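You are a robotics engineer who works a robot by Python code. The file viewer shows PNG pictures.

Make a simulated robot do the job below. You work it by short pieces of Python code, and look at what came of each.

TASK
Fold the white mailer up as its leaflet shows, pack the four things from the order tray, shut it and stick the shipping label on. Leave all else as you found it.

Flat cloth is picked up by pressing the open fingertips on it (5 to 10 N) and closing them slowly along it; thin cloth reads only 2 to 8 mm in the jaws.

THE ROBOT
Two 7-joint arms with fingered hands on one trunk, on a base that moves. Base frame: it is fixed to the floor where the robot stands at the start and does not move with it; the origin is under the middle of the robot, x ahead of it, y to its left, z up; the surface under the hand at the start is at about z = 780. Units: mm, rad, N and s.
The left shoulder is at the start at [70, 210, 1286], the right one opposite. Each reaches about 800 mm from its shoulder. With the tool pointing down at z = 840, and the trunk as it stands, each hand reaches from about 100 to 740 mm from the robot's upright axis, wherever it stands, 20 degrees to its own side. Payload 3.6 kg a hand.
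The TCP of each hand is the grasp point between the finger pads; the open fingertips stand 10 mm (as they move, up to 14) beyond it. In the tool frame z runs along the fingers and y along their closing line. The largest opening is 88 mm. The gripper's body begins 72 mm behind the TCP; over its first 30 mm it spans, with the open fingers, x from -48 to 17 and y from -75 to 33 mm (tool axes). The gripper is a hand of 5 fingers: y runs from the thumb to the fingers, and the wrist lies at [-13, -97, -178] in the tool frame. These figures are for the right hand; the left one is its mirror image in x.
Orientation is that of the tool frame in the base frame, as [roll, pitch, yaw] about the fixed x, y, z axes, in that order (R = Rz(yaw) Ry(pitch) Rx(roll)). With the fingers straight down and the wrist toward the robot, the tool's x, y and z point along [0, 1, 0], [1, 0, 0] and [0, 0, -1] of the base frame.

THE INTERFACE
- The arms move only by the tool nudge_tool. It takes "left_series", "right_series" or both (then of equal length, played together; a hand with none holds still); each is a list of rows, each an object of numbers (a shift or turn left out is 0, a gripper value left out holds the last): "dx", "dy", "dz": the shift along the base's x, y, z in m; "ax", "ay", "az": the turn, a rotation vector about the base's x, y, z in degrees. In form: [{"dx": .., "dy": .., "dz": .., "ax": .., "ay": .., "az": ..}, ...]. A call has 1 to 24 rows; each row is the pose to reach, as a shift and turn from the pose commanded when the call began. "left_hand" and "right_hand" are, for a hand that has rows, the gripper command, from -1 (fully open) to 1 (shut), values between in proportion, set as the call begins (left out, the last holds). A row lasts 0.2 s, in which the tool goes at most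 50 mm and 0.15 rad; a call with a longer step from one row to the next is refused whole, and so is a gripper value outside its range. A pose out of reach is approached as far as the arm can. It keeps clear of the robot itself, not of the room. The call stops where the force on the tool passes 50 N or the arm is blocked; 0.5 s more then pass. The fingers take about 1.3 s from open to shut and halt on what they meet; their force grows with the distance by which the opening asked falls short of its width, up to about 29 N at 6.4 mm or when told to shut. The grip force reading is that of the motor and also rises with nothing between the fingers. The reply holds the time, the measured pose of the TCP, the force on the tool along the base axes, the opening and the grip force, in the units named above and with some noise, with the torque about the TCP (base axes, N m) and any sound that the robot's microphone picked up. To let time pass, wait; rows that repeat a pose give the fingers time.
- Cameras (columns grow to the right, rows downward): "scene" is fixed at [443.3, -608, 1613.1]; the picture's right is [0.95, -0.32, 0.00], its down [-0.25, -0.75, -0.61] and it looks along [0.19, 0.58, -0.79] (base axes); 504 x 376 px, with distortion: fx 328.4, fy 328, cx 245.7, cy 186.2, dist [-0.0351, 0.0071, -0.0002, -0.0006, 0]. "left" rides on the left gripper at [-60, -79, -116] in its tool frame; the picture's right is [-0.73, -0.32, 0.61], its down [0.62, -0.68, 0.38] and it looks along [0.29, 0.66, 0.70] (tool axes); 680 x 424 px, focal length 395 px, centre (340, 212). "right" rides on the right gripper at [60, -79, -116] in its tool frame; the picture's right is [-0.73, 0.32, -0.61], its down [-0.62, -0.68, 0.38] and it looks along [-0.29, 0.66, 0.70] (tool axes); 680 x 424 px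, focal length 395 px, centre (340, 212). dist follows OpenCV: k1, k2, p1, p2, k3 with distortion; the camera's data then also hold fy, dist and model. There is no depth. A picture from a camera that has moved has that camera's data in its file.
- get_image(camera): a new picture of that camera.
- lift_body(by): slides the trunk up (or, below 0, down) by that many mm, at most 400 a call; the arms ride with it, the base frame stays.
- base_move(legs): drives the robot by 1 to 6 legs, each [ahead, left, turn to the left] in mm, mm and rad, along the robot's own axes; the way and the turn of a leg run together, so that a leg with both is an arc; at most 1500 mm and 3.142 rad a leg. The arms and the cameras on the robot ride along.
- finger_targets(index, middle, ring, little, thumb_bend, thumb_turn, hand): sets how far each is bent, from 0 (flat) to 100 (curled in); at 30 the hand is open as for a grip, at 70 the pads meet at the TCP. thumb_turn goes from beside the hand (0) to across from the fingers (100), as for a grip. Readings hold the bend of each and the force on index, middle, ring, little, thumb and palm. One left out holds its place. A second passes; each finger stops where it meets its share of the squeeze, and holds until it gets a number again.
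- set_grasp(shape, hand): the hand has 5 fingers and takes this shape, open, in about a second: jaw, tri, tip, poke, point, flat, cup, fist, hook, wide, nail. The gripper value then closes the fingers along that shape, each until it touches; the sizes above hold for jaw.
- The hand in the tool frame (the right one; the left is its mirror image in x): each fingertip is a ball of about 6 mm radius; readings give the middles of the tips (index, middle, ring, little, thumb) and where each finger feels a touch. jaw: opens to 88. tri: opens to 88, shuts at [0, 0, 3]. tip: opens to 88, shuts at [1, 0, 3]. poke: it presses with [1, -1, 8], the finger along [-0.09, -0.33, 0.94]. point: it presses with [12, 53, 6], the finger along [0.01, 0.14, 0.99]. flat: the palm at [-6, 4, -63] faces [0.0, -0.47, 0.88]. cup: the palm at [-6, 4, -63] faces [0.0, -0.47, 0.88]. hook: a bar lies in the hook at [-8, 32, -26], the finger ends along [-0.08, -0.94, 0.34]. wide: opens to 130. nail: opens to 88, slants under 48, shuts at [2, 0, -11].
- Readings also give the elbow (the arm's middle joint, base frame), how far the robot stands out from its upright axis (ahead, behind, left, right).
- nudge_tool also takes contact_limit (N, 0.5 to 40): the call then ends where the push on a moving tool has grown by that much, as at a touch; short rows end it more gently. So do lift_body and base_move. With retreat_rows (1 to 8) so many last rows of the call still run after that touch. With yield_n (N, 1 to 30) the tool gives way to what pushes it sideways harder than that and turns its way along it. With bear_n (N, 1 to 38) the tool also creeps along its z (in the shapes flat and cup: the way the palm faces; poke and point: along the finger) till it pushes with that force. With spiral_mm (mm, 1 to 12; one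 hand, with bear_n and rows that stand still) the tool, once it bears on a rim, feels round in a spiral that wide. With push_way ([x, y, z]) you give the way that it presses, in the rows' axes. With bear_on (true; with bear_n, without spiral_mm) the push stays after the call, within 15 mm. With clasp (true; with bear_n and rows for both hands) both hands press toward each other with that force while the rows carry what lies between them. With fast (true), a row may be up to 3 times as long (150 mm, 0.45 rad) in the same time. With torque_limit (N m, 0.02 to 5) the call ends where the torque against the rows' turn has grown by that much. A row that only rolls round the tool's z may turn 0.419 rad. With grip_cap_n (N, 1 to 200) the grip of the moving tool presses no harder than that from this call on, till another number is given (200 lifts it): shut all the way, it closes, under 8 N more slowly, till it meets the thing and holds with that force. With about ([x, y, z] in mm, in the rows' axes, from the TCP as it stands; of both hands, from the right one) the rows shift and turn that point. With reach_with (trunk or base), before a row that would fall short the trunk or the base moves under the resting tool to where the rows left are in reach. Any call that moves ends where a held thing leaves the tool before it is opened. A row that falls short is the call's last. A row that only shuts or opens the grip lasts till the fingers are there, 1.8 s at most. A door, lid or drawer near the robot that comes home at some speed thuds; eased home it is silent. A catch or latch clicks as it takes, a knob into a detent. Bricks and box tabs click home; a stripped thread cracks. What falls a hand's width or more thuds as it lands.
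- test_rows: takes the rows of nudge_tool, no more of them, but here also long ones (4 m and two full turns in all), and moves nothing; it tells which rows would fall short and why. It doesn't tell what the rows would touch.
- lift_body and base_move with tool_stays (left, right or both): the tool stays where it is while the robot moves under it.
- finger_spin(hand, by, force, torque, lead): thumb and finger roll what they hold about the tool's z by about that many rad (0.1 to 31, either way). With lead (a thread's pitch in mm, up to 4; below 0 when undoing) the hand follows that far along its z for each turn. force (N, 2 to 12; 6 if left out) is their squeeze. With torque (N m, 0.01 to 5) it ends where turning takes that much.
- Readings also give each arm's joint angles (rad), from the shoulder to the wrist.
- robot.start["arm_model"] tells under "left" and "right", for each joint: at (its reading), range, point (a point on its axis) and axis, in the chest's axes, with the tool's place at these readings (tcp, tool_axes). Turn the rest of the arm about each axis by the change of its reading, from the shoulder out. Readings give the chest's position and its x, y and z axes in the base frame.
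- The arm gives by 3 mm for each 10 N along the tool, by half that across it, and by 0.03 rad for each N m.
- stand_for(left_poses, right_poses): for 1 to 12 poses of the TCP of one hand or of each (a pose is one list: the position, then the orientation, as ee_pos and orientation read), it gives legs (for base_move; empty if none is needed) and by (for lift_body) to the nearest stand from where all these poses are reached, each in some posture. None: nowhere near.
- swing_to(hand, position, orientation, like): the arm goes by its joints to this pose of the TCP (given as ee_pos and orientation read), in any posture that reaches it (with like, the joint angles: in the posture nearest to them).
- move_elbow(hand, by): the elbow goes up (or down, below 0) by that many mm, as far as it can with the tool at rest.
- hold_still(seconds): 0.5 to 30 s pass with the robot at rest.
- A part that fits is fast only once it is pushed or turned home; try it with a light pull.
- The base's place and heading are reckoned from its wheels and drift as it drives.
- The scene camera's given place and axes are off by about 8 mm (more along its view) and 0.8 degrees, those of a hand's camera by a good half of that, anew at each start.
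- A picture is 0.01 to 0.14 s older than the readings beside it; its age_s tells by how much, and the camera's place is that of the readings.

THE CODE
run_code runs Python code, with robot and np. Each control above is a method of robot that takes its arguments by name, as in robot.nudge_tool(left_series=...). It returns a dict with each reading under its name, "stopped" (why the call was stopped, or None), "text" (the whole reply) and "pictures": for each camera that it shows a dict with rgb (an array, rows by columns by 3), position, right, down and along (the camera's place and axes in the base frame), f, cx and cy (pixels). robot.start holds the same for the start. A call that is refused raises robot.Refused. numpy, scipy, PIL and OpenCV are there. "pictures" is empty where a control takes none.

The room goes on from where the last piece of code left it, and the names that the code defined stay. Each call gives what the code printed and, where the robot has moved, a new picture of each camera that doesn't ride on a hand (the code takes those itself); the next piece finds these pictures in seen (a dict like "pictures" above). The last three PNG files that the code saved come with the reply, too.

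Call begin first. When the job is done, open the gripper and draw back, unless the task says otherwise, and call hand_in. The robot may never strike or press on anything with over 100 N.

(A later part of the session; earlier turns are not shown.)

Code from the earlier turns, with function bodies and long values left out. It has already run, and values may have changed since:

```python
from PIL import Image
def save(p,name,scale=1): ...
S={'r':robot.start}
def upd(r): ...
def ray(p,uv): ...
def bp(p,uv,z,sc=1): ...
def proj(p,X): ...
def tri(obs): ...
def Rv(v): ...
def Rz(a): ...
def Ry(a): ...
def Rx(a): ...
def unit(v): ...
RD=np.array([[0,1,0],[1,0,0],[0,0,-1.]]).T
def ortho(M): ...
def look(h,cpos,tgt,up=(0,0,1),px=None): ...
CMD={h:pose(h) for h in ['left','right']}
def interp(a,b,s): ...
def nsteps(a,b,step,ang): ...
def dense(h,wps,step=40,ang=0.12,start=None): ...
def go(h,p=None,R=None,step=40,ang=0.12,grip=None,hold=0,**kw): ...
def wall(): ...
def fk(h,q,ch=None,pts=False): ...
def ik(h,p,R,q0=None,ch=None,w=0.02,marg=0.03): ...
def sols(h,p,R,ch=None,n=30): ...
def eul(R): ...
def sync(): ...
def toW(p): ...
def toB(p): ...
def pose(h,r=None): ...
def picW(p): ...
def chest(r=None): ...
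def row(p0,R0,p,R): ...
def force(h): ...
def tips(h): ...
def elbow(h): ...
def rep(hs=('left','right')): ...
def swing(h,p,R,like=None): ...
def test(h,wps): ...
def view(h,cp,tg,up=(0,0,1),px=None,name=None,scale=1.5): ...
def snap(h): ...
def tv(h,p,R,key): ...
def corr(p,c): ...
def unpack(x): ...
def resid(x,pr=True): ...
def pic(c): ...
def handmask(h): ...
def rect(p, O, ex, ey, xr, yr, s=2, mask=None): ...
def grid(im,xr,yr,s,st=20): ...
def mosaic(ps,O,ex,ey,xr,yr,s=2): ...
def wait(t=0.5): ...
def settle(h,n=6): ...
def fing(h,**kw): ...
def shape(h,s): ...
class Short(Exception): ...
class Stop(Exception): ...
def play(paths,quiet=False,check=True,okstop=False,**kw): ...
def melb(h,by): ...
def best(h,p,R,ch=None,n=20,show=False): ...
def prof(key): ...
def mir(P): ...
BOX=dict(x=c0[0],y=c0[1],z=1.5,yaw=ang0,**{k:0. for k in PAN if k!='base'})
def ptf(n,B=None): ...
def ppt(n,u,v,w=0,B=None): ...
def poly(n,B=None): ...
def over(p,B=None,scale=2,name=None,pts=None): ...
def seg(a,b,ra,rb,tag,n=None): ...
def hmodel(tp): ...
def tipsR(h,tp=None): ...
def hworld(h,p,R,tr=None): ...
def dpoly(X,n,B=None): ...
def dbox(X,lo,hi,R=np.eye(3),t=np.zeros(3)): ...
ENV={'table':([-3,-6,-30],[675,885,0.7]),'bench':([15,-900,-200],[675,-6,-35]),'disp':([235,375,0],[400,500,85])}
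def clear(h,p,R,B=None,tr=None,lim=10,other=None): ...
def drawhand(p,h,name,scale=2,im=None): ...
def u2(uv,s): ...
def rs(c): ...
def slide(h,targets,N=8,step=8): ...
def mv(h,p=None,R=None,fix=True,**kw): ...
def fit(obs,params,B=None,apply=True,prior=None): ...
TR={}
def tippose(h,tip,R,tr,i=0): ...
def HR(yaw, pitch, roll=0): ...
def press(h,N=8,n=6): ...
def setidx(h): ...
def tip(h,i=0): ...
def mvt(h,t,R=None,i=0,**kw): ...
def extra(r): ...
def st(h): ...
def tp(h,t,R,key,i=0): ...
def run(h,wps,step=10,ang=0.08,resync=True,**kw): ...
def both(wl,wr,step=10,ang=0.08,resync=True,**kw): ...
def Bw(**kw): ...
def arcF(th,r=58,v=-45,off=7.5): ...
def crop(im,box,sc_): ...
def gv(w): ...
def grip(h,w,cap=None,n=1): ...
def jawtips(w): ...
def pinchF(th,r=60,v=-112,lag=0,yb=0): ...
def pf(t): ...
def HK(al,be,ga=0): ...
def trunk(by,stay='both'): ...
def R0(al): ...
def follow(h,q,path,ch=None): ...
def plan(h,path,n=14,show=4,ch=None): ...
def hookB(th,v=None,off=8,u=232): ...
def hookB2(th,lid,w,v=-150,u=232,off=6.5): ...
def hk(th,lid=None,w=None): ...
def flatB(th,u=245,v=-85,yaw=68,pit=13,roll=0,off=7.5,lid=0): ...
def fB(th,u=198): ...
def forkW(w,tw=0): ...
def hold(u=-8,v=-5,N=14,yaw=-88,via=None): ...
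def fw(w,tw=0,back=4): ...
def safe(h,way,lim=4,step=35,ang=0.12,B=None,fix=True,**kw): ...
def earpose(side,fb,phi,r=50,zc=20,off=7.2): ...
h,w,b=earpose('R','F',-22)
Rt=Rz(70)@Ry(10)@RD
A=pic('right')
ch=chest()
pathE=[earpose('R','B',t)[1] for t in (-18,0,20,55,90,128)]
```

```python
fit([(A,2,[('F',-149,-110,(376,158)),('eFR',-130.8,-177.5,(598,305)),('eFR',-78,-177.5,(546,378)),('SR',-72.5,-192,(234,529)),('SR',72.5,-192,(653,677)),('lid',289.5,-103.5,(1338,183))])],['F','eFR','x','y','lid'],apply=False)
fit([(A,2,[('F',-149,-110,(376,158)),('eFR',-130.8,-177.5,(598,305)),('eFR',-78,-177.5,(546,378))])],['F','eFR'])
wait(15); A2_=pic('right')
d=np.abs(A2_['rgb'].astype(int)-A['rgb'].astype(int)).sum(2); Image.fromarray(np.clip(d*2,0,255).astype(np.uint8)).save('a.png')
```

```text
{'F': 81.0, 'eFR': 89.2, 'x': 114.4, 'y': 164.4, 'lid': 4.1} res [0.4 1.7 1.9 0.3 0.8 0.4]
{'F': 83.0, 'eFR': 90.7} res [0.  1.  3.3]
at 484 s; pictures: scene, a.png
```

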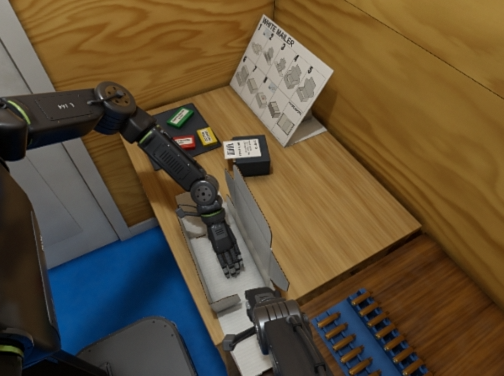

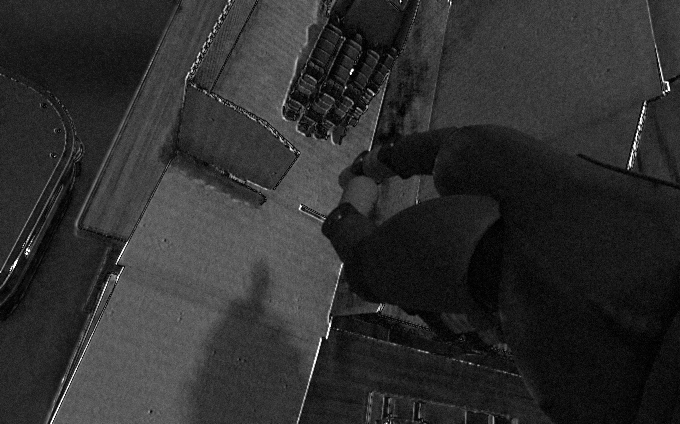

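```python
BOX.update(F=82,eFR=90,x=113.5)
def earB(side,phi,psi0,pit0,roll0=0,r=52,zc=22,off=7.2):
    g=1 if side=='L' else -1; h='left' if side=='L' else 'right'; n='eB'+side
    b=Bw(**{n:phi}); t=ppt(n,71.5+zc,g*(110+r),-off,b)
    psi=np.interp(phi,[0,90,130],[psi0,70,55]); pit=np.interp(phi,[0,90],[pit0,22]); roll=np.interp(phi,[0,70],[roll0,0])
    R=Rz(BOX['yaw'])@Ry(roll)@Rz(-g*psi)@Ry(-pit)@RD
    return h,tp(h,t,R,'point'),b
for psi0,pit0,roll0 in [(85,25,0),(75,25,0),(75,15,0),(65,25,0),(80,25,-10)]:
    print('--',psi0,pit0,roll0,[(t,clear(*(lambda x:(x[0],*x[1]))(earB('R',t,psi0,pit0,roll0)),B=Bw(eBR=max(t,0)),lim=6)) for t in (-20,0,30,60,128)])
    o=plan('right',[earB('R',t,psi0,pit0,roll0)[1] for t in (-20,0,55,90,128)],n=6,show=1,ch=(ch[0]+[0,0,-100],ch[1]))
```

```text
-- 85 25 0 [(-20, {}), (0, {'eBR': ('index2', -0.5)}), (30, {'eBR': ('indexT', -0.3)}), (60, {'eBR': ('indexT', -0.2)}), (128, {'eBR': ('indexT', 0.2), 'eFR': ('thumb2', 1.3)})]
0.49 [0.7, 0.8, -1.0, 1.3, -0.9, 0.9, 1.6] [1.2, 0.9, -2.1, 2.0, -0.5, -0.4, 1.7] [ -87. -290.  220.]
-- 75 25 0 [(-20, {}), (0, {'eBR': ('index2', -3.2)}), (30, {'eBR': ('indexT', -0.3)}), (60, {'eBR': ('indexT', -0.2)}), (128, {'eBR': ('indexT', 0.2), 'eFR': ('thumb2', 1.3)})]
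0.49 [0.5, 0.8, -0.7, 1.5, 2.0, -0.8, -1.4] [0.0, 0.7, -0.5, 2.0, 0.8, -0.6, -0.3] [-130. -294.  191.]
-- 75 15 0 [(-20, {}), (0, {'eBR': ('index1', -2.9)}), (30, {'eBR': ('indexT', -0.3)}), (60, {'eBR': ('indexT', -0.2)}), (128, {'eBR': ('indexT', 0.2), 'eFR': ('thumb2', 1.3)})]
0.49 [1.0, 1.0, -1.5, 1.5, -0.9, 0.5, 1.9] [1.2, 0.9, -2.0, 2.0, -0.5, -0.4, 1.7] [ -79. -323.  282.]
-- 65 25 0 [(-20, {'eBR': ('thumbT', 3.8)}), (0, {'eBR': ('index2', -5.8)}), (30, {'eBR': ('indexT', -0.3)}), (60, {'eBR': ('indexT', -0.2)}), (128, {'eBR': ('indexT', 0.2), 'eFR': ('thumb2', 1.3)})]
0.49 [0.6, 1.0, -1.1, 1.6, -1.0, 0.4, 1.8] [1.2, 0.9, -2.1, 2.0, -0.5, -0.4, 1.7] [-130. -327.  233.]
-- 80 25 -10 [(-20, {}), (0, {'eBR': ('index2', -5.5)}), (30, {'eBR': ('indexT', -0.3)}), (60, {'eBR': ('indexT', -0.2)}), (128, {'eBR': ('indexT', 0.2), 'eFR': ('thumb2', 1.3)})]
0.49 [0.6, 0.9, -1.0, 1.4, -0.9, 0.7, 1.4] [1.2, 0.9, -2.1, 2.0, -0.5, -0.4, 1.7] [-115. -307.  216.]
at 484 s; pictures: none, as the robot has not moved
```

```python
melb('right',-200)
mv('left',pose('left')[0]+[0,0,22],fix=False)
trunk(-100); hold(v=35)
def earB(side,phi,psi0=82,pit0=22,r=52,zc=20,off=7.2):
    g=1 if side=='L' else -1; h='left' if side=='L' else 'right'; n='eB'+side
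    b=Bw(**{n:phi}); t=ppt(n,71.5+zc,g*(110+r),-off,b)
    psi=np.interp(phi,[0,90,130],[psi0,72,68]); pit=np.interp(phi,[0,90],[pit0,22])
    return tp(h,t,Rz(BOX['yaw'])@Rz(-g*psi)@Ry(-pit)@RD,'point')
w=earB('R',-22)
safe('right',[(w[0]+[-70,-70,100],w[1]),(w[0]+[0,-45,50],w[1]),w]); print(S['r']['right_joint angles'])
test('right',[earB('R',t) for t in range(-10,126,15)])
over(pic('right'),name='a.png');
```

```text
None [0.67, 0.925, -1.033, 2.035, 1.162, -1.129, -0.305] [-114.5 -319.   334.2]
left: pos [107.3 202.4  13.4] err [-2.1  3.4 -5. ] 0.7deg F [ 0.3 -0.4  0.1] w 129.3 ff [0.1, 0.0, 0.1, 0.0, 0.0, 0.0] elb [ -7. 494. 368.]
 None [-312.2  123.5  384.1]
left: pos [106.2 202.4  14.3] err [0. 0. 0.] 0.0deg F [-0.2  0.5 -0.1] w 129.4 ff [0.1, 0.1, 0.0, 0.0, 0.0, 0.0] elb [ -4. 522. 332.]
right: pos [ 90.2 -28.9 129.8] err [0. 0. 0.] 0.0deg F [ 0.2  0.4 -0.1] w 0.1 ff [0.1, 0.1, 0.1, 0.0, 0.1, 0.1] elb [ -94. -328.  268.]
left: pos [109.7 199.5  22.7] err [ 0.6 -0.7 -1.3] 0.4deg F [-0.3  0.2 -0.1] w 129.4 ff [0.0, 0.1, 0.1, 0.0, 0.0, 0.0] elb [ -5. 523. 336.]
left: pos [108.7 200.7   6.5] err [0. 0. 0.] 0.0deg F [-1.   1.2  0.8] w 129.4 ff [0.0, 0.0, 0.1, 0.1, 0.0, 0.0] elb [ -3. 521. 324.]
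left: pos [108.6 198.8  -3.8] err [0. 0. 0.] 0.0deg F [-1.6  2.1 15.3] w 130.0 ff [0.0, 6.9, 0.0, 0.0, 8.6, 0.0] elb [ -6. 515. 315.]
right: pos [194.5 -51.6   2.1] err [0. 0. 0.] 0.0deg F [-0.4  0.8 -0.6] w 0.1 ff [0.0, 0.1, 0.0, 0.0, 0.0, 0.0] elb [-105. -288.  200.]
[0.576, 0.775, -0.819, 1.372, 1.967, -0.948, -1.389]
every row is in reach
at 496 s; pictures: scene, a.png
```

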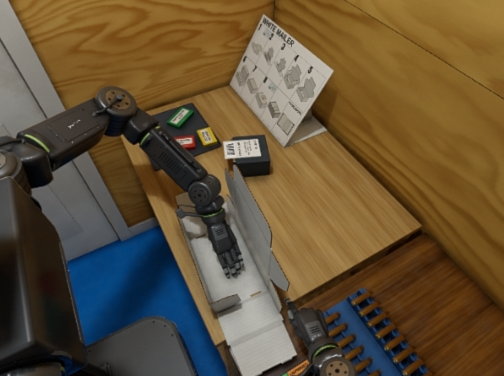

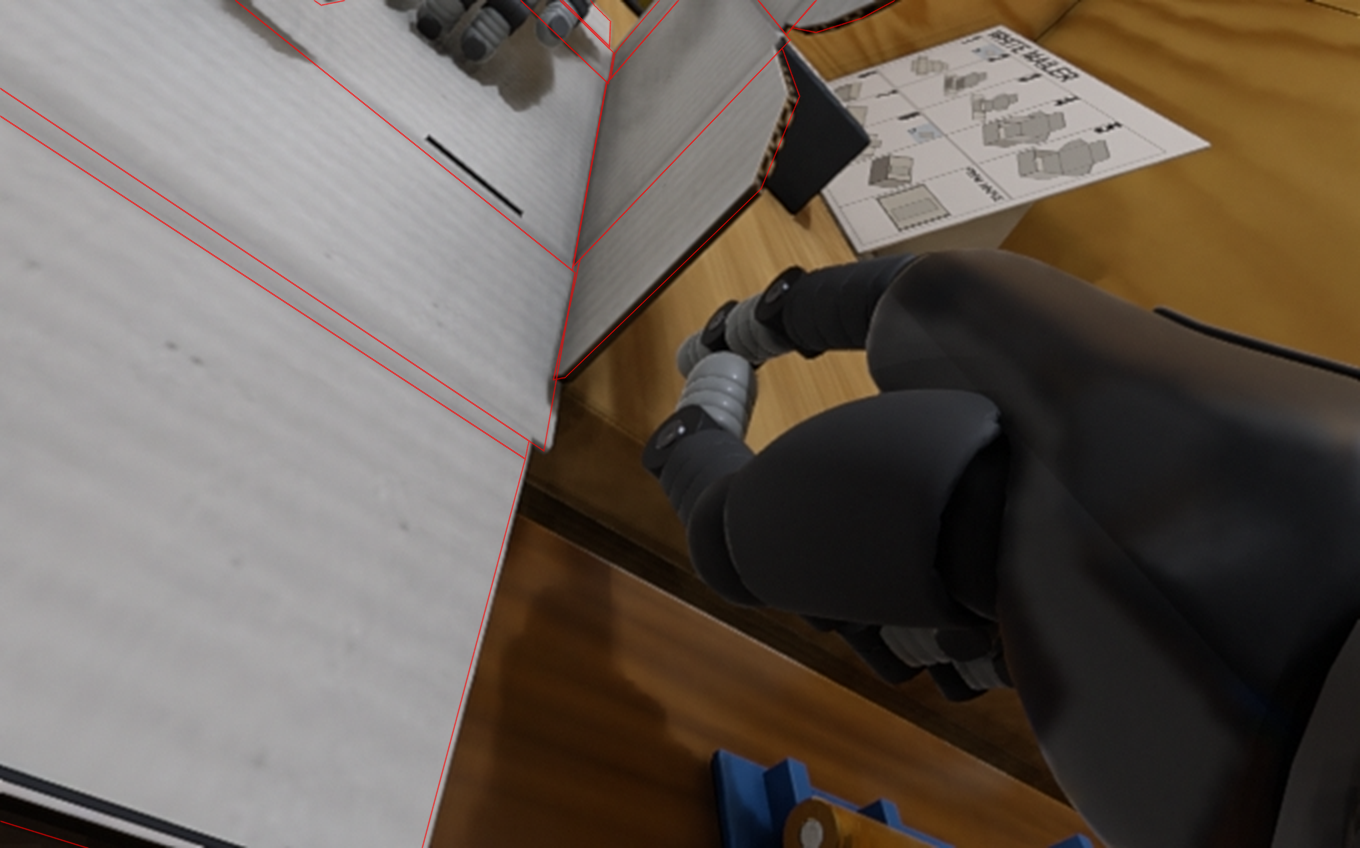

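```python
h='right'
run(h,[earB('R',t) for t in range(-10,61,10)],step=8,ang=0.1,contact_limit=6); st(h)
over(pic('right'),Bw(eBR=60),name='a.png')
run(h,[earB('R',t) for t in (70,80,90,100,110,118,124)],step=8,ang=0.1,resync=False); wait(2); st(h)
over(pic('right'),Bw(eBR=124),name='b.png')
run(h,[earB('R',t) for t in (115,100,85,70,60)],step=10,ang=0.1,resync=False)
BOX['eBR']=89
safe('right',[(pose('right')[0]+[-20,-30,30],pose('right')[1]),([85,-25,130],Rz(70)@Ry(0)@RD)])
A=pic('right'); over(A,name='c.png');
```

```text
right: pos [123.7 -29.1   5.7] err [0.6 1.2 2.5] 0.4deg F [ 0.5 -0.6 -0.9] w 80.7 ff [1.2, 0.0, 0.1, 0.0, 0.0, 0.0] elb [-159. -329.  216.]
   tips [128.8  20.1  25.7] ff [1.2, 0.0, 0.1, 0.0, 0.0, 0.0] touch [[15.3, 56.0, 4.5], None, None, None, None] mean 
right: pos [117.1  26.7   6.8] err [-0.   0.3  3.5] 0.4deg F [-0.6 -1.7  0.7] w 80.7 ff [1.1, 0.0, 0.1, 0.0, 0.1, 0.1] elb [-150. -317.  205.]
   tips [128.9  74.1  26.4] ff [0.8, 0.1, 0.1, 0.0, 0.0, 0.1] touch [[8.2, 57.9, 4.4], None, None, None, None] mean [-0.6 -0.7  0.1]
right: pos [122.8 -30.3   4. ] err [-0.3  0.1  0.8] 0.4deg F [ 0.7  0.1 -0.4] w 0.1 ff [0.0, 0.0, 0.1, 0.0, 0.0, 0.0] elb [-160. -333.  215.]
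right: pos [ 86.  -23.6 130.4] err [1.  1.4 0.4] 0.2deg F [ 0.5  1.1 -0.4] w 0.1 ff [0.1, 0.1, 0.0, 0.1, 0.0, 0.1] elb [-116. -349.  282.]
at 510 s; pictures: scene, a.png, b.png, c.png
```

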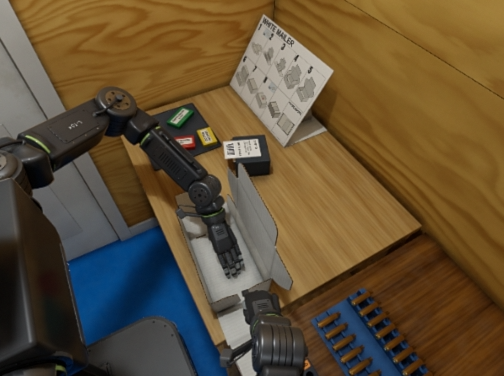

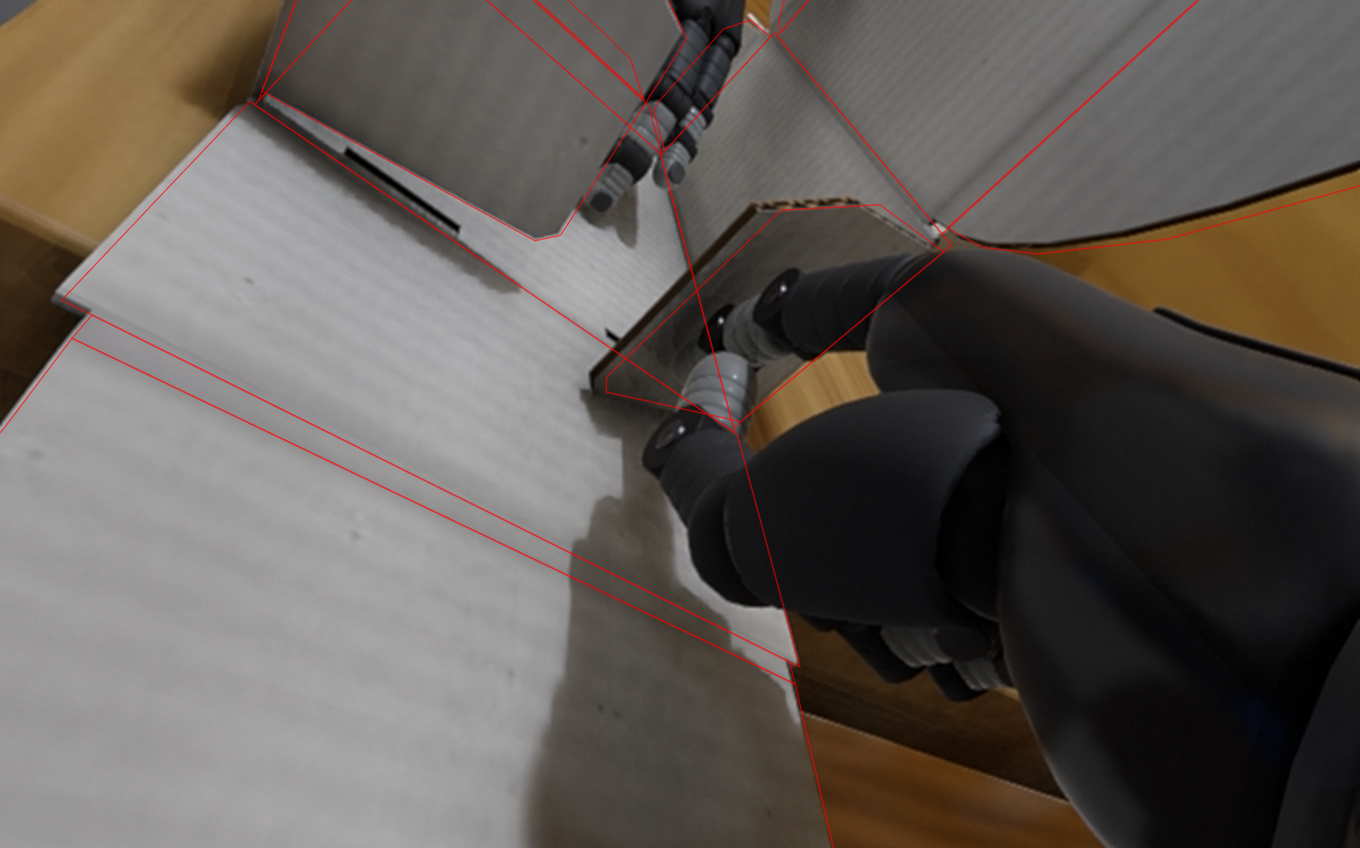

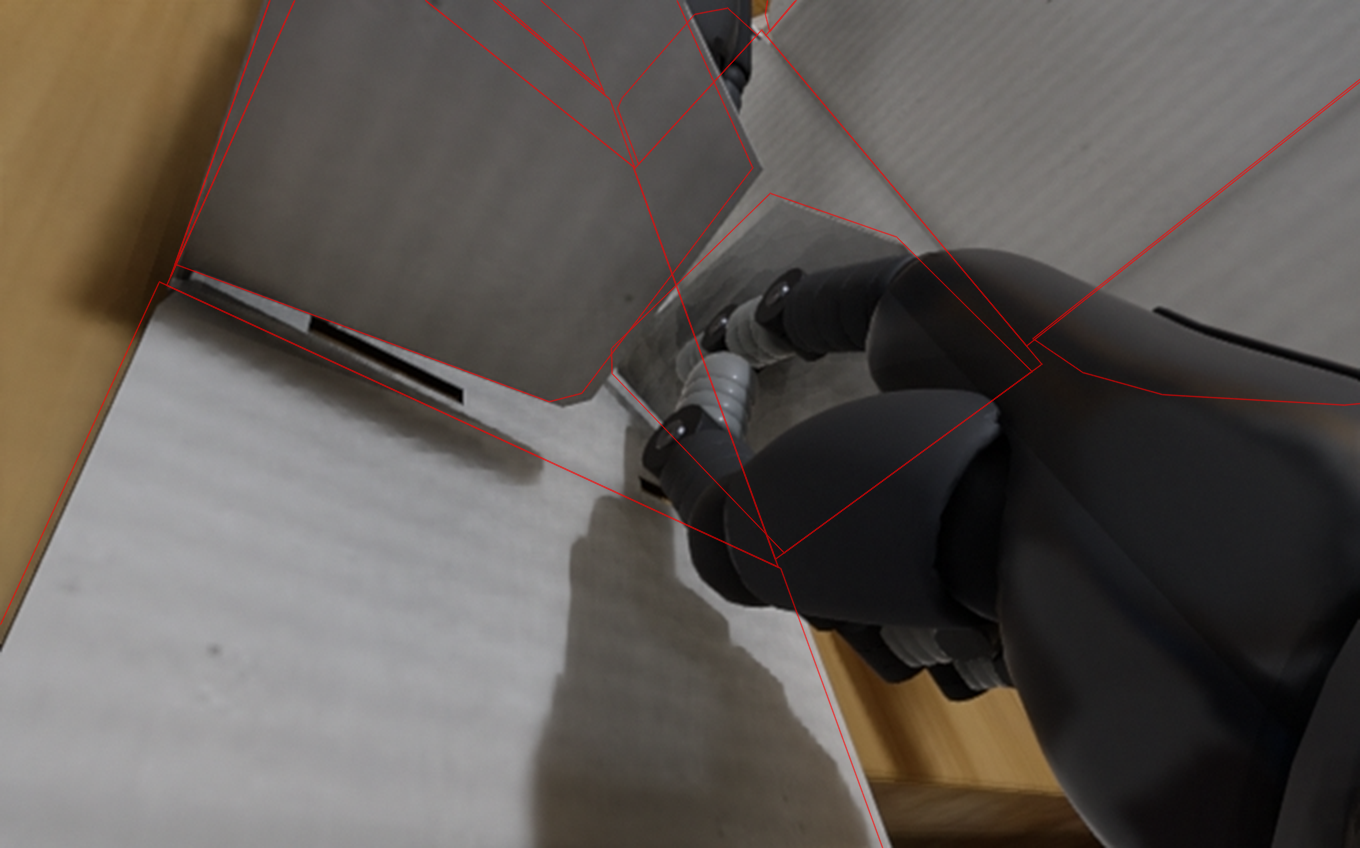

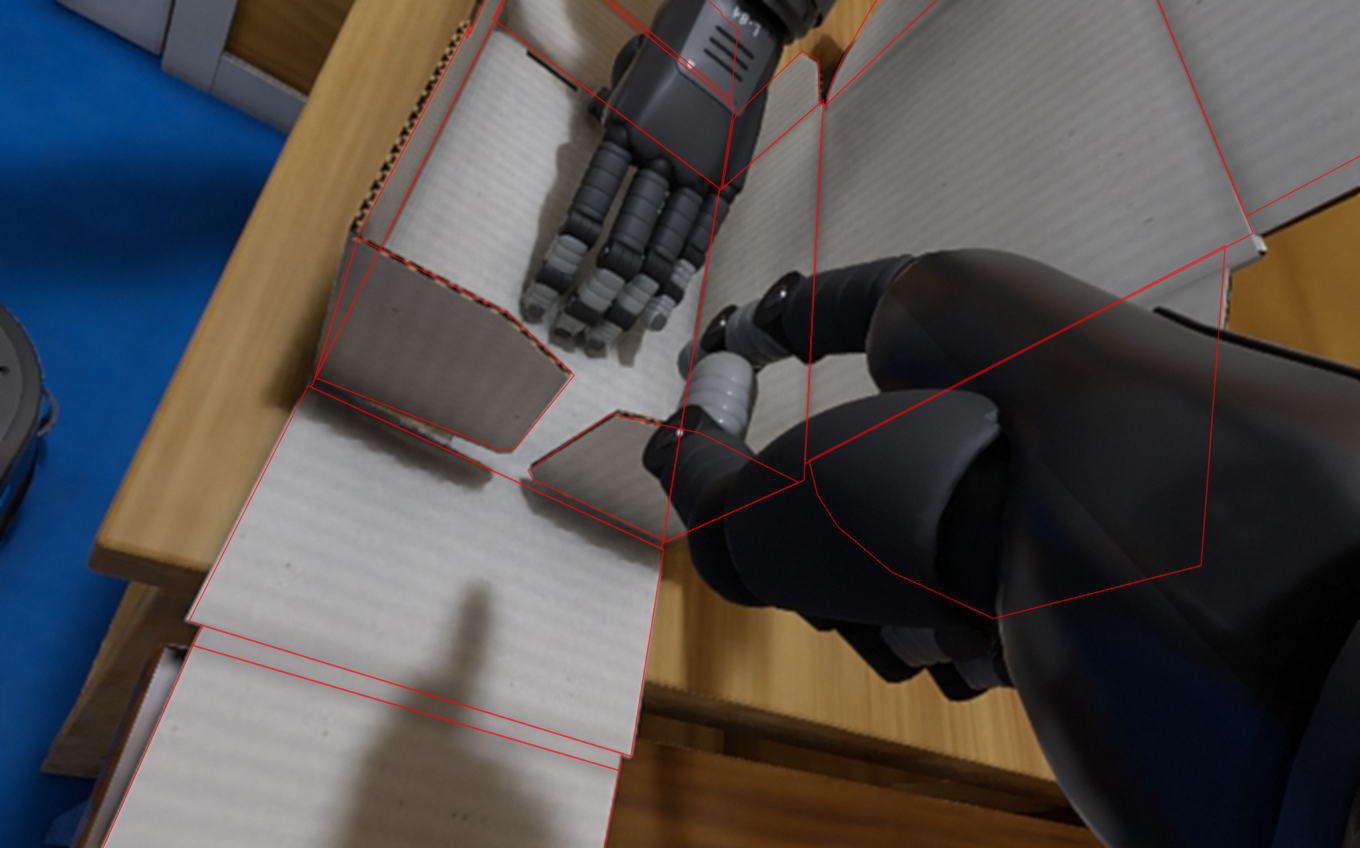

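```python
mv('left',pose('left')[0]+[0,0,22],fix=False)
safe('left',[(pose('left')[0]+[0,60,50],pose('left')[1]),([110,380,130],Rz(-50)@Ry(-10)@RD)],fix=False)
shape('left','point')
safe('left',[([140,500,170],Rz(-25)@Ry(-10)@RD)])
D1=pic('left'); save(D1,'a.png',2)
safe('left',[([190,420,170],Rz(25)@Ry(-10)@RD)])
D2=pic('left'); save(D2,'b.png',2)
```

```text
left: pos [109.  200.4  12.7] err [-0.5  1.  -4.2] 0.3deg F [-0.4 -0.2  0.9] w 129.3 ff [0.0, 0.1, 0.1, 0.0, 0.1, 0.1] elb [-10. 524. 324.]
left: pos [112.1 379.4 128.9] err [ 2.1 -0.6 -1.1] 0.6deg F [-0.  -0.1 -0.2] w 129.8 ff [0.1, 0.0, 0.1, 0.0, 0.0, 0.0] elb [-195.  638.  374.]
left: pos [138.9 500.8 170.1] err [-1.1  0.8  0.1] 0.4deg F [-0.6  0.6  1.1] w 0.2 ff [0.0, 0.0, 0.1, 0.0, 0.0, 0.0] elb [-251.  641.  378.]
left: pos [189.2 420.8 169.7] err [-0.8  0.8 -0.3] 0.4deg F [-0.2  0.3 -0.4] w 0.2 ff [0.0, 0.0, 0.1, 0.0, 0.1, 0.1] elb [-104.  609.  386.]
at 522 s; pictures: scene, a.png, b.png
```

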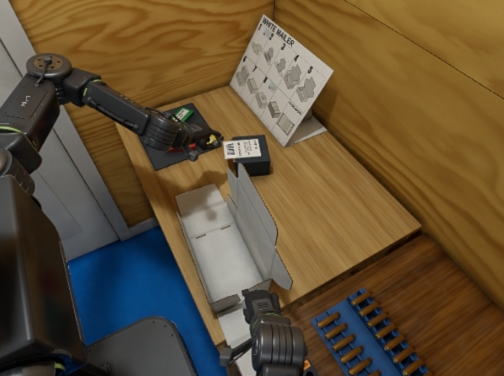

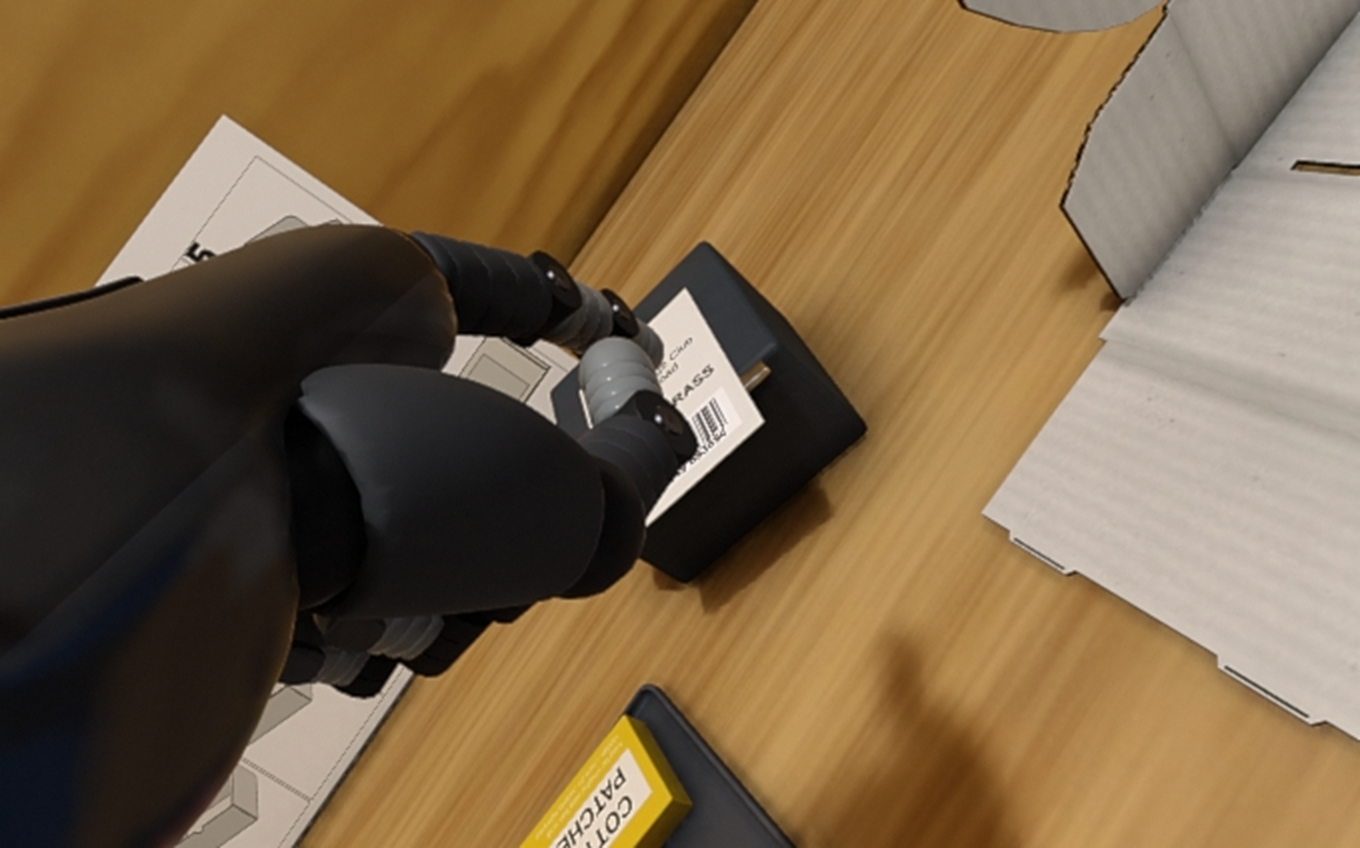

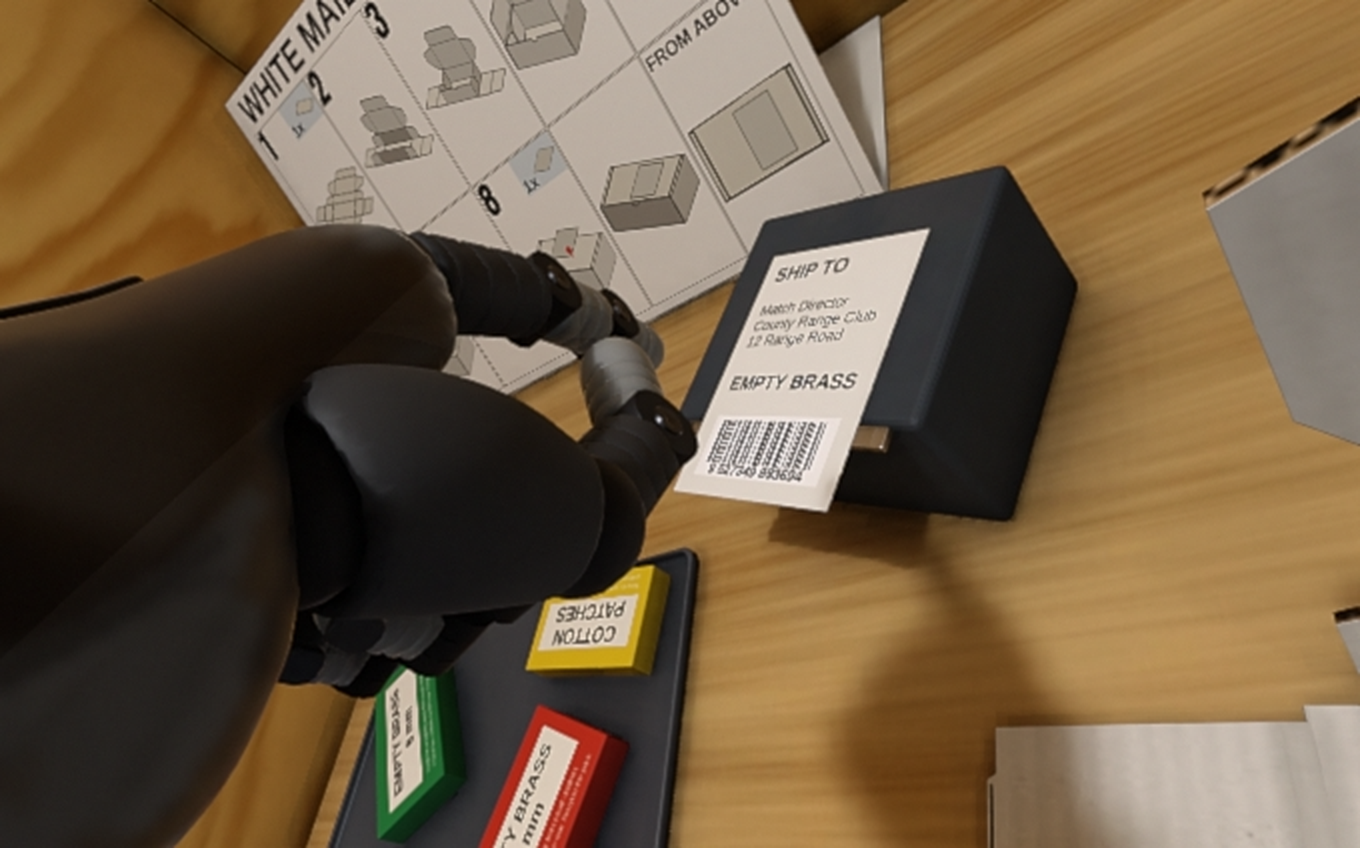

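```python
sc=pic('scene'); over(sc,scale=2.5,name='sc.png'); save(D1,'d1.png',2); save(D2,'d2.png',2)
```

```text
at 522 s; pictures: sc.png, d1.png, d2.png
```

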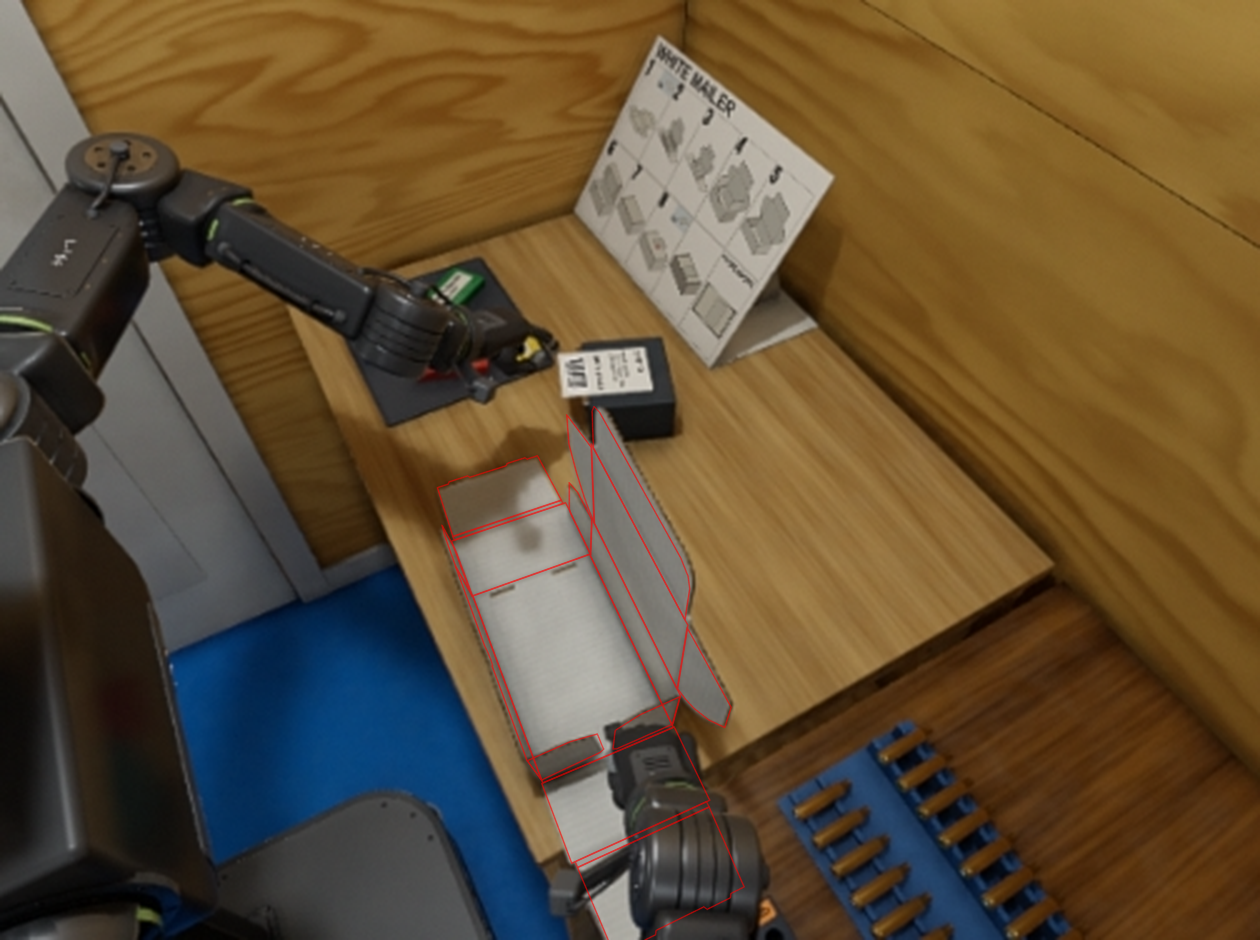

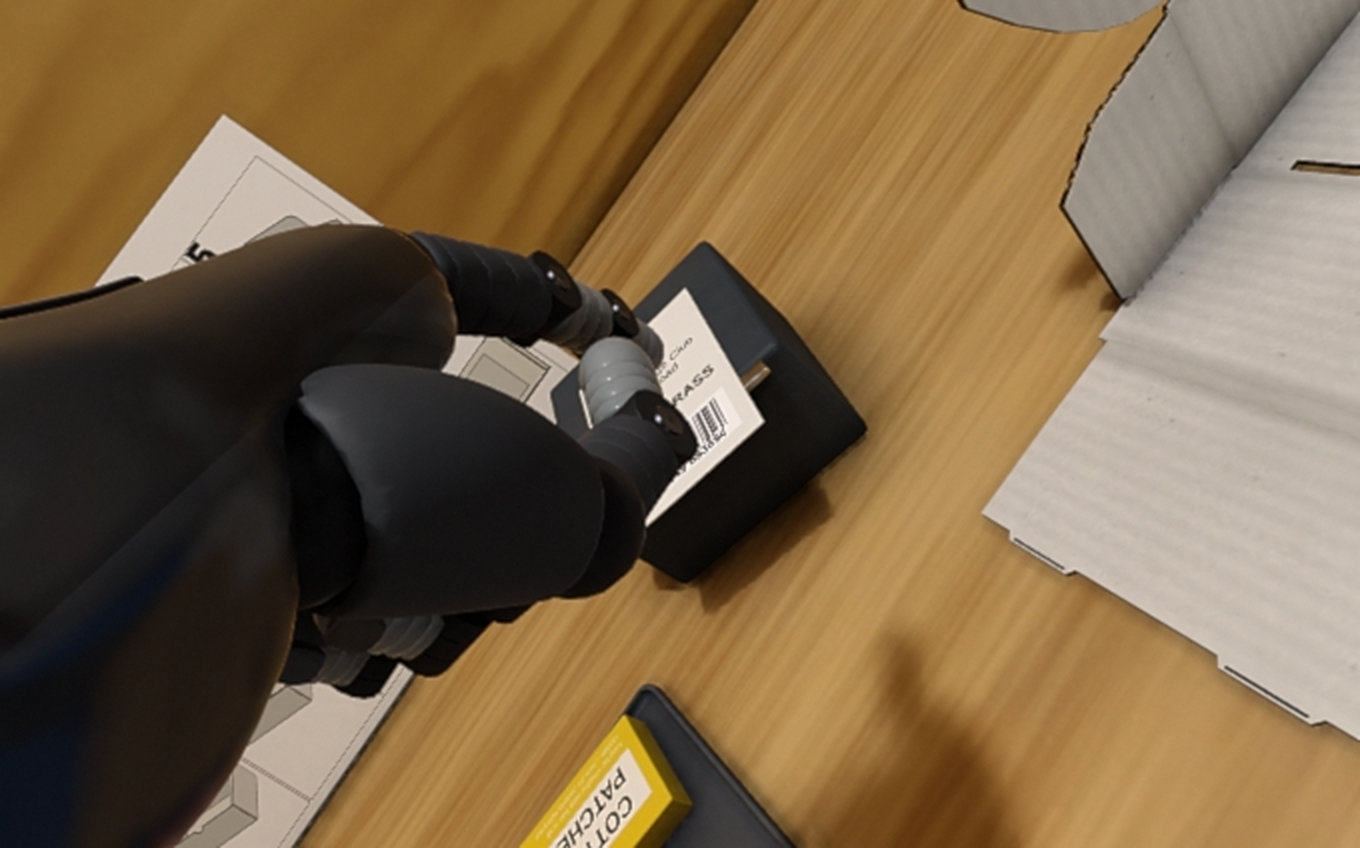

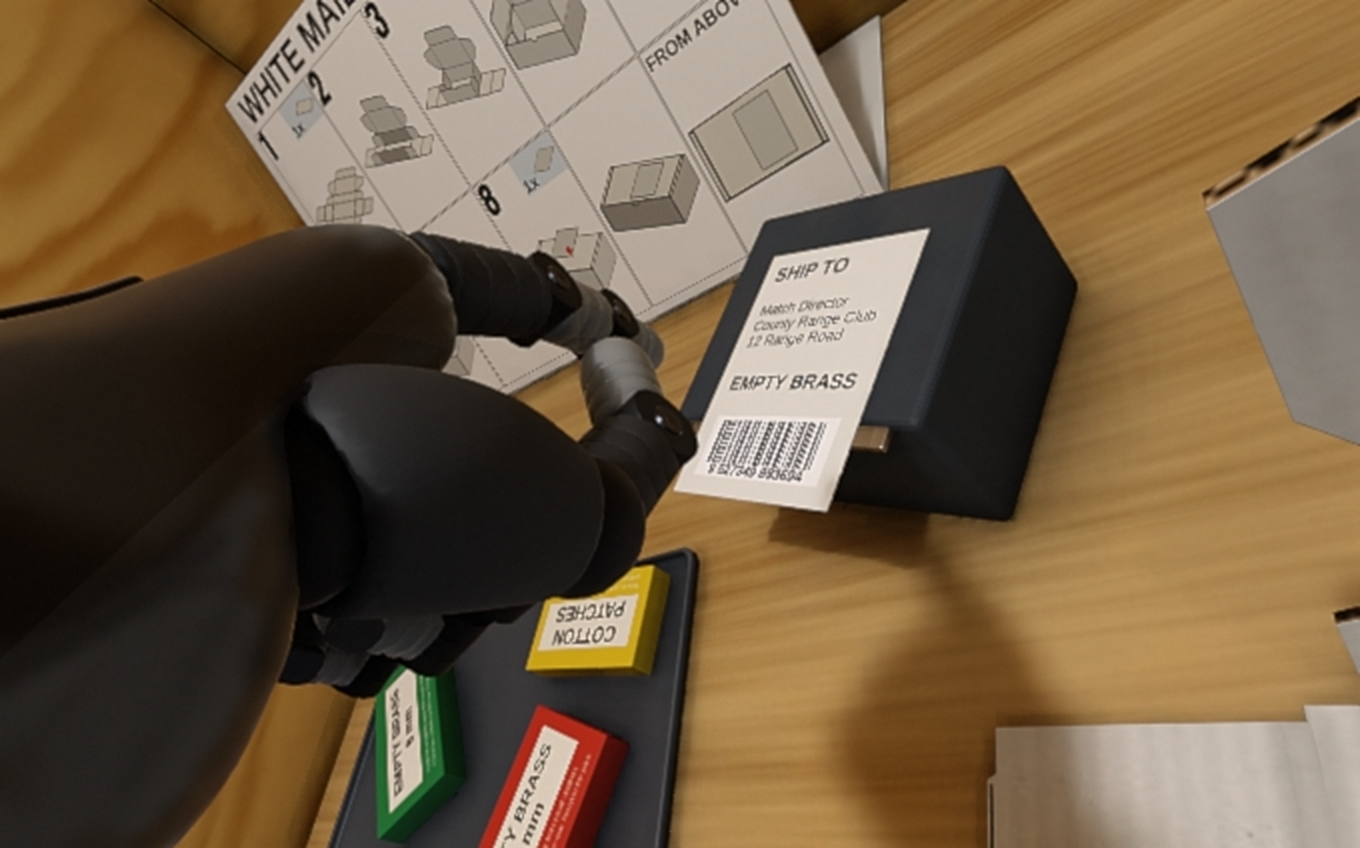

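```python
T=lambda a,b: tri([(D1,u2(a,2)),(D2,u2(b,2))])
print('lab far-right',T((687,288),(930,229)))
print('lab near-right',T((764,421),(828,511)))
print('lab near-left',T((646,525),(675,489)))
print('bot near-right',T((866,430),(1011,519)))
print('top far-right',T((705,241),(1003,166)))
```

```text
lab far-right (array([360.9, 406. ,  75.5]), [0.8, 0.8])
lab near-right (array([256.2, 449.6,  75.1]), [0.4, 0.4])
lab near-left (array([275.6, 508.5,  83. ]), [3.7, 3.7])
bot near-right (array([280.9, 418.2,   0.4]), [0.2, 0.2])
top far-right (array([377. , 377.7,  73.5]), [1.0, 1.0])
at 522 s; pictures: none, as the robot has not moved
```

```python
LC=np.array([bp(D2,q,75.3,2) for q in [(774,256),(930,229),(828,511),(675,489)]]); print(LC, np.linalg.norm(LC-np.roll(LC,-1,0),axis=1))
print(bp(D1,(686,582),1,2), bp(D2,(921,425),74,2), bp(D2,(766,219),74,2))
ENV['disp']=([0,0,0],[106,104,76],Rz(-22.9),np.array([280.9,418.2,0]))
ENV['label']=([-35,18,70],[0,86,78],Rz(-22.9),np.array([280.9,418.2,0]))
def holdp(h,u,v,yaw):
    R=Rz(BOX['yaw']+yaw)@RD@Rx(-0.8); p=ppt('base',u,v); p[2]=6; return p,R
p,R=holdp('right',-8,-24,88)
print(clear('right',p,R,tr=TR['wide']))
for u in (-10,0,10):
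  for v in (-30,-20,-10):
    print(u,v,clear('right',*holdp('right',u,v,88),tr=TR['wide']))
oth=hworld('right',p,R,TR['wide'])
for phi in [-8,0,30,60,90,110,124]:
    h,w,b=earpose('L','F',phi); print('F',phi,w[0].round(),clear('left',*w,B=b,tr=TR['point'],lim=6,other=oth))
for phi in [-8,0,30,60,90,110,124]:
    w=earB('L',phi); print('B',phi,w[0].round(),clear('left',*w,B=Bw(eBL=phi,eFL=90),tr=TR['point'],lim=6,other=oth))
```

```text
[[392.9 477.8  75.3]
 [362.4 406.6  75.3]
 [256.6 449.9  75.3]
 [286.4 520.2  75.3]] [ 77.5 114.3  76.4 114.7]
[324.4 525.1   1. ] [278.7 416.7  74. ] [423.7 484.8  74. ]
{'base': ('middleT', 9.8), 'eFR': ('thumbT', 7.2)}
-10 -30 {'base': ('middleT', 9.8), 'eFR': ('thumbT', 1.2)}
-10 -20 {'base': ('middleT', 9.8)}
-10 -10 {'base': ('middleT', 9.8)}
0 -30 {'base': ('middleT', 9.8), 'eBR': ('thumbT', 4.7), 'eFR': ('thumbT', 1.7)}
0 -20 {'base': ('middleT', 9.8), 'lid': ('wrist', 9.7), 'wR': ('wrist', 9.1)}
0 -10 {'base': ('middleT', 9.8), 'lid': ('wrist', 7.9), 'wR': ('wrist', 8.0)}
10 -30 {'base': ('middleT', 9.8), 'lid': ('wrist', 4.1), 'eBR': ('thumbT', 2.3), 'eFR': ('thumb2', 8.1), 'wR': ('wrist', 0.4)}
10 -20 {'base': ('middleT', 9.8), 'lid': ('wrist', 0.2), 'wR': ('wrist', -0.8)}
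10 -10 {'base': ('middleT', 9.8), 'lid': ('wrist', -2.0), 'wR': ('wrist', -2.0)}
F -8 [ 20. 377.   0.] {'eFL': ('indexT', 0.2)}
F 0 [ 27. 378.   1.] {'eFL': ('indexT', 0.2)}
F 30 [ 62. 375.   5.] {'eFL': ('indexT', 0.2)}
F 60 [ 91. 359.   8.] {'eFL': ('indexT', 0.2)}
F 90 [109. 334.   9.] {'eFL': ('indexT', 0.2)}
F 110 [115. 314.   9.] {'eFL': ('indexT', 0.2)}
F 124 [116. 301.   9.] {'eFL': ('indexT', 0.2)}
B -8 [226. 365.   2.] {'eBL': ('index2', -3.1), 'label': ('palm', -4.4)}
B 0 [219. 367.   2.] {'eBL': ('index2', -0.8), 'label': ('palm', 0.1)}
B 30 [189. 367.   3.] {'eBL': ('indexT', 0.2)}
B 60 [162. 353.   3.] {'eBL': ('indexT', 0.2)}
B 90 [146. 330.   3.] {'eBL': ('indexT', 0.2)}
B 110 [143. 312.   3.] {'eBL': ('indexT', 0.2)}
B 124 [145. 299.   3.] {'eBL': ('indexT', 0.2)}
at 522 s; pictures: none, as the robot has not moved
```

```python
ENV['disp']=([0,0,0],[106,117,76],Rz(-22.9),np.array([280.9,418.2,0]))
ENV['label']=([-36,18,70],[0,98,78],Rz(-22.9),np.array([280.9,418.2,0]))
for psi0,pit0 in [(82,22),(72,22),(66,22),(76,14),(70,14),(82,10),(60,28)]:
    print(psi0,pit0,[clear('left',*earB('L',phi,psi0,pit0,off=o),B=Bw(eBL=max(phi,0),eFL=90),tr=TR['point'],lim=8) for phi,o in [(0,12),(0,7.2),(10,7.2),(20,7.2)]])
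def hold2(h,u,v,yaw,N=14,via=None,B=None):
    p,R=holdp(h,u,v,yaw)
    safe(h,(via or [])+[(p+[0,0,18],R)],lim=3,fix=False,B=B); mv(h,p,R); press(h,N,n=8)
print(clear('right',*pose('right'),tr=TR['wide']))
shape('right','wide')
p,R=holdp('right',-8,-20,88)
way=[(pose('right')[0]+[0,0,5],R),(p+[0,0,128],R),(p+[0,0,18],R)]
print([c for c in (clear('right',*w,lim=4) for w in dense('right',way,12)) if c]); test('right',way+[(p,R)])
```

```text
82 22 [{'eBL': ('index2', 4.0), 'label': ('palm', -4.4)}, {'eBL': ('index2', -0.8), 'label': ('palm', -0.6)}, {'eBL': ('indexT', 0.2)}, {'eBL': ('indexT', 0.2)}]
72 22 [{'eBL': ('index2', 0.9)}, {'eBL': ('index2', -3.6)}, {'eBL': ('index2', -0.8)}, {'eBL': ('indexT', 0.2)}]
66 22 [{'eBL': ('index2', -0.9)}, {'eBL': ('index2', -5.4)}, {'eBL': ('index2', -2.2)}, {'eBL': ('indexT', 0.2)}]
76 14 [{'eBL': ('index1', 2.5)}, {'eBL': ('index1', -2.3)}, {'eBL': ('indexT', 0.2)}, {'eBL': ('indexT', 0.2)}]
70 14 [{'eBL': ('index1', 0.8)}, {'eBL': ('index1', -4.0)}, {'eBL': ('index1', -1.1)}, {'eBL': ('indexT', 0.2)}]
82 10 [{'eBL': ('index1', 4.4)}, {'eBL': ('index1', -0.4)}, {'eBL': ('indexT', 0.2)}, {'eBL': ('indexT', 0.2)}]
60 28 [{'eBL': ('index2', -2.9)}, {'eBL': ('index2', -7.4)}, {'eBL': ('index2', -4.0)}, {'eBL': ('index2', -0.7)}]
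{}
[]
every row is in reach
at 524 s; pictures: scene
```

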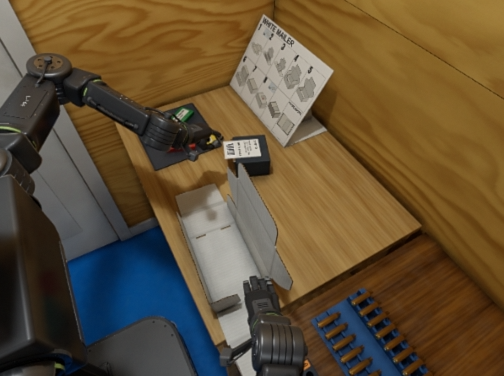

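```python
hold2('right',-8,-20,88,via=way[:2])
st('right')
wF=[earpose('L','F',ph)[1] for ph in [-14,0,15,30,45,60,75,90,105,115,124]]
pre=(wF[0][0]+[0,0,100],wF[0][1])
CMD['left']=pose('left'); test('left',[pre]+wF)
print(S['r']['left_joint angles']); m,Q=follow('left',np.array(S['r']['left_joint angles']),dense('left',[pre]+wF,30,0.15)); print(m,np.round(Q[-1],2))
a=pic('right'); over(a,name='r.png')
```

```text
right: pos [102.4 143.8  27.4] err [-1.1 -1.7  3.4] 0.0deg F [ 0.1  0.7 -0.7] w 129.7 ff [0.1, 0.0, 0.1, 0.0, 0.0, 0.0] elb [ -44. -213.  199.]
right: pos [104.  145.9   5.8] err [ 0.5  0.4 -0.2] 0.1deg F [ 0.1 -0.6  0.6] w 129.7 ff [0.0, 0.1, 0.0, 0.1, 0.0, 0.0] elb [ -45. -208.  194.]
right: pos [102.4 146.5  -4.5] err [0. 0. 0.] 0.0deg F [-0.8 -3.4 15.2] w 129.8 ff [0.0, 6.7, 0.0, 0.0, 8.4, 0.1] elb [ -43. -207.  191.]
   tips [107.1 217.1  10.2] ff [0.0, 6.7, 0.0, 0.0, 8.4, 0.1] touch [None, [-7.8, 77.0, -6.1], None, None, [0.3, -70.7, -8.6]] mean [-0.3 -1.9 10.5]
every row is in reach
[1.595, 1.204, -1.812, 2.211, 0.614, -1.375, 1.634]
0.08053908962290812 [ 1.4  0.8 -2.3  1.4 -0.1  0.9  0.9]
at 531 s; pictures: scene, r.png
```

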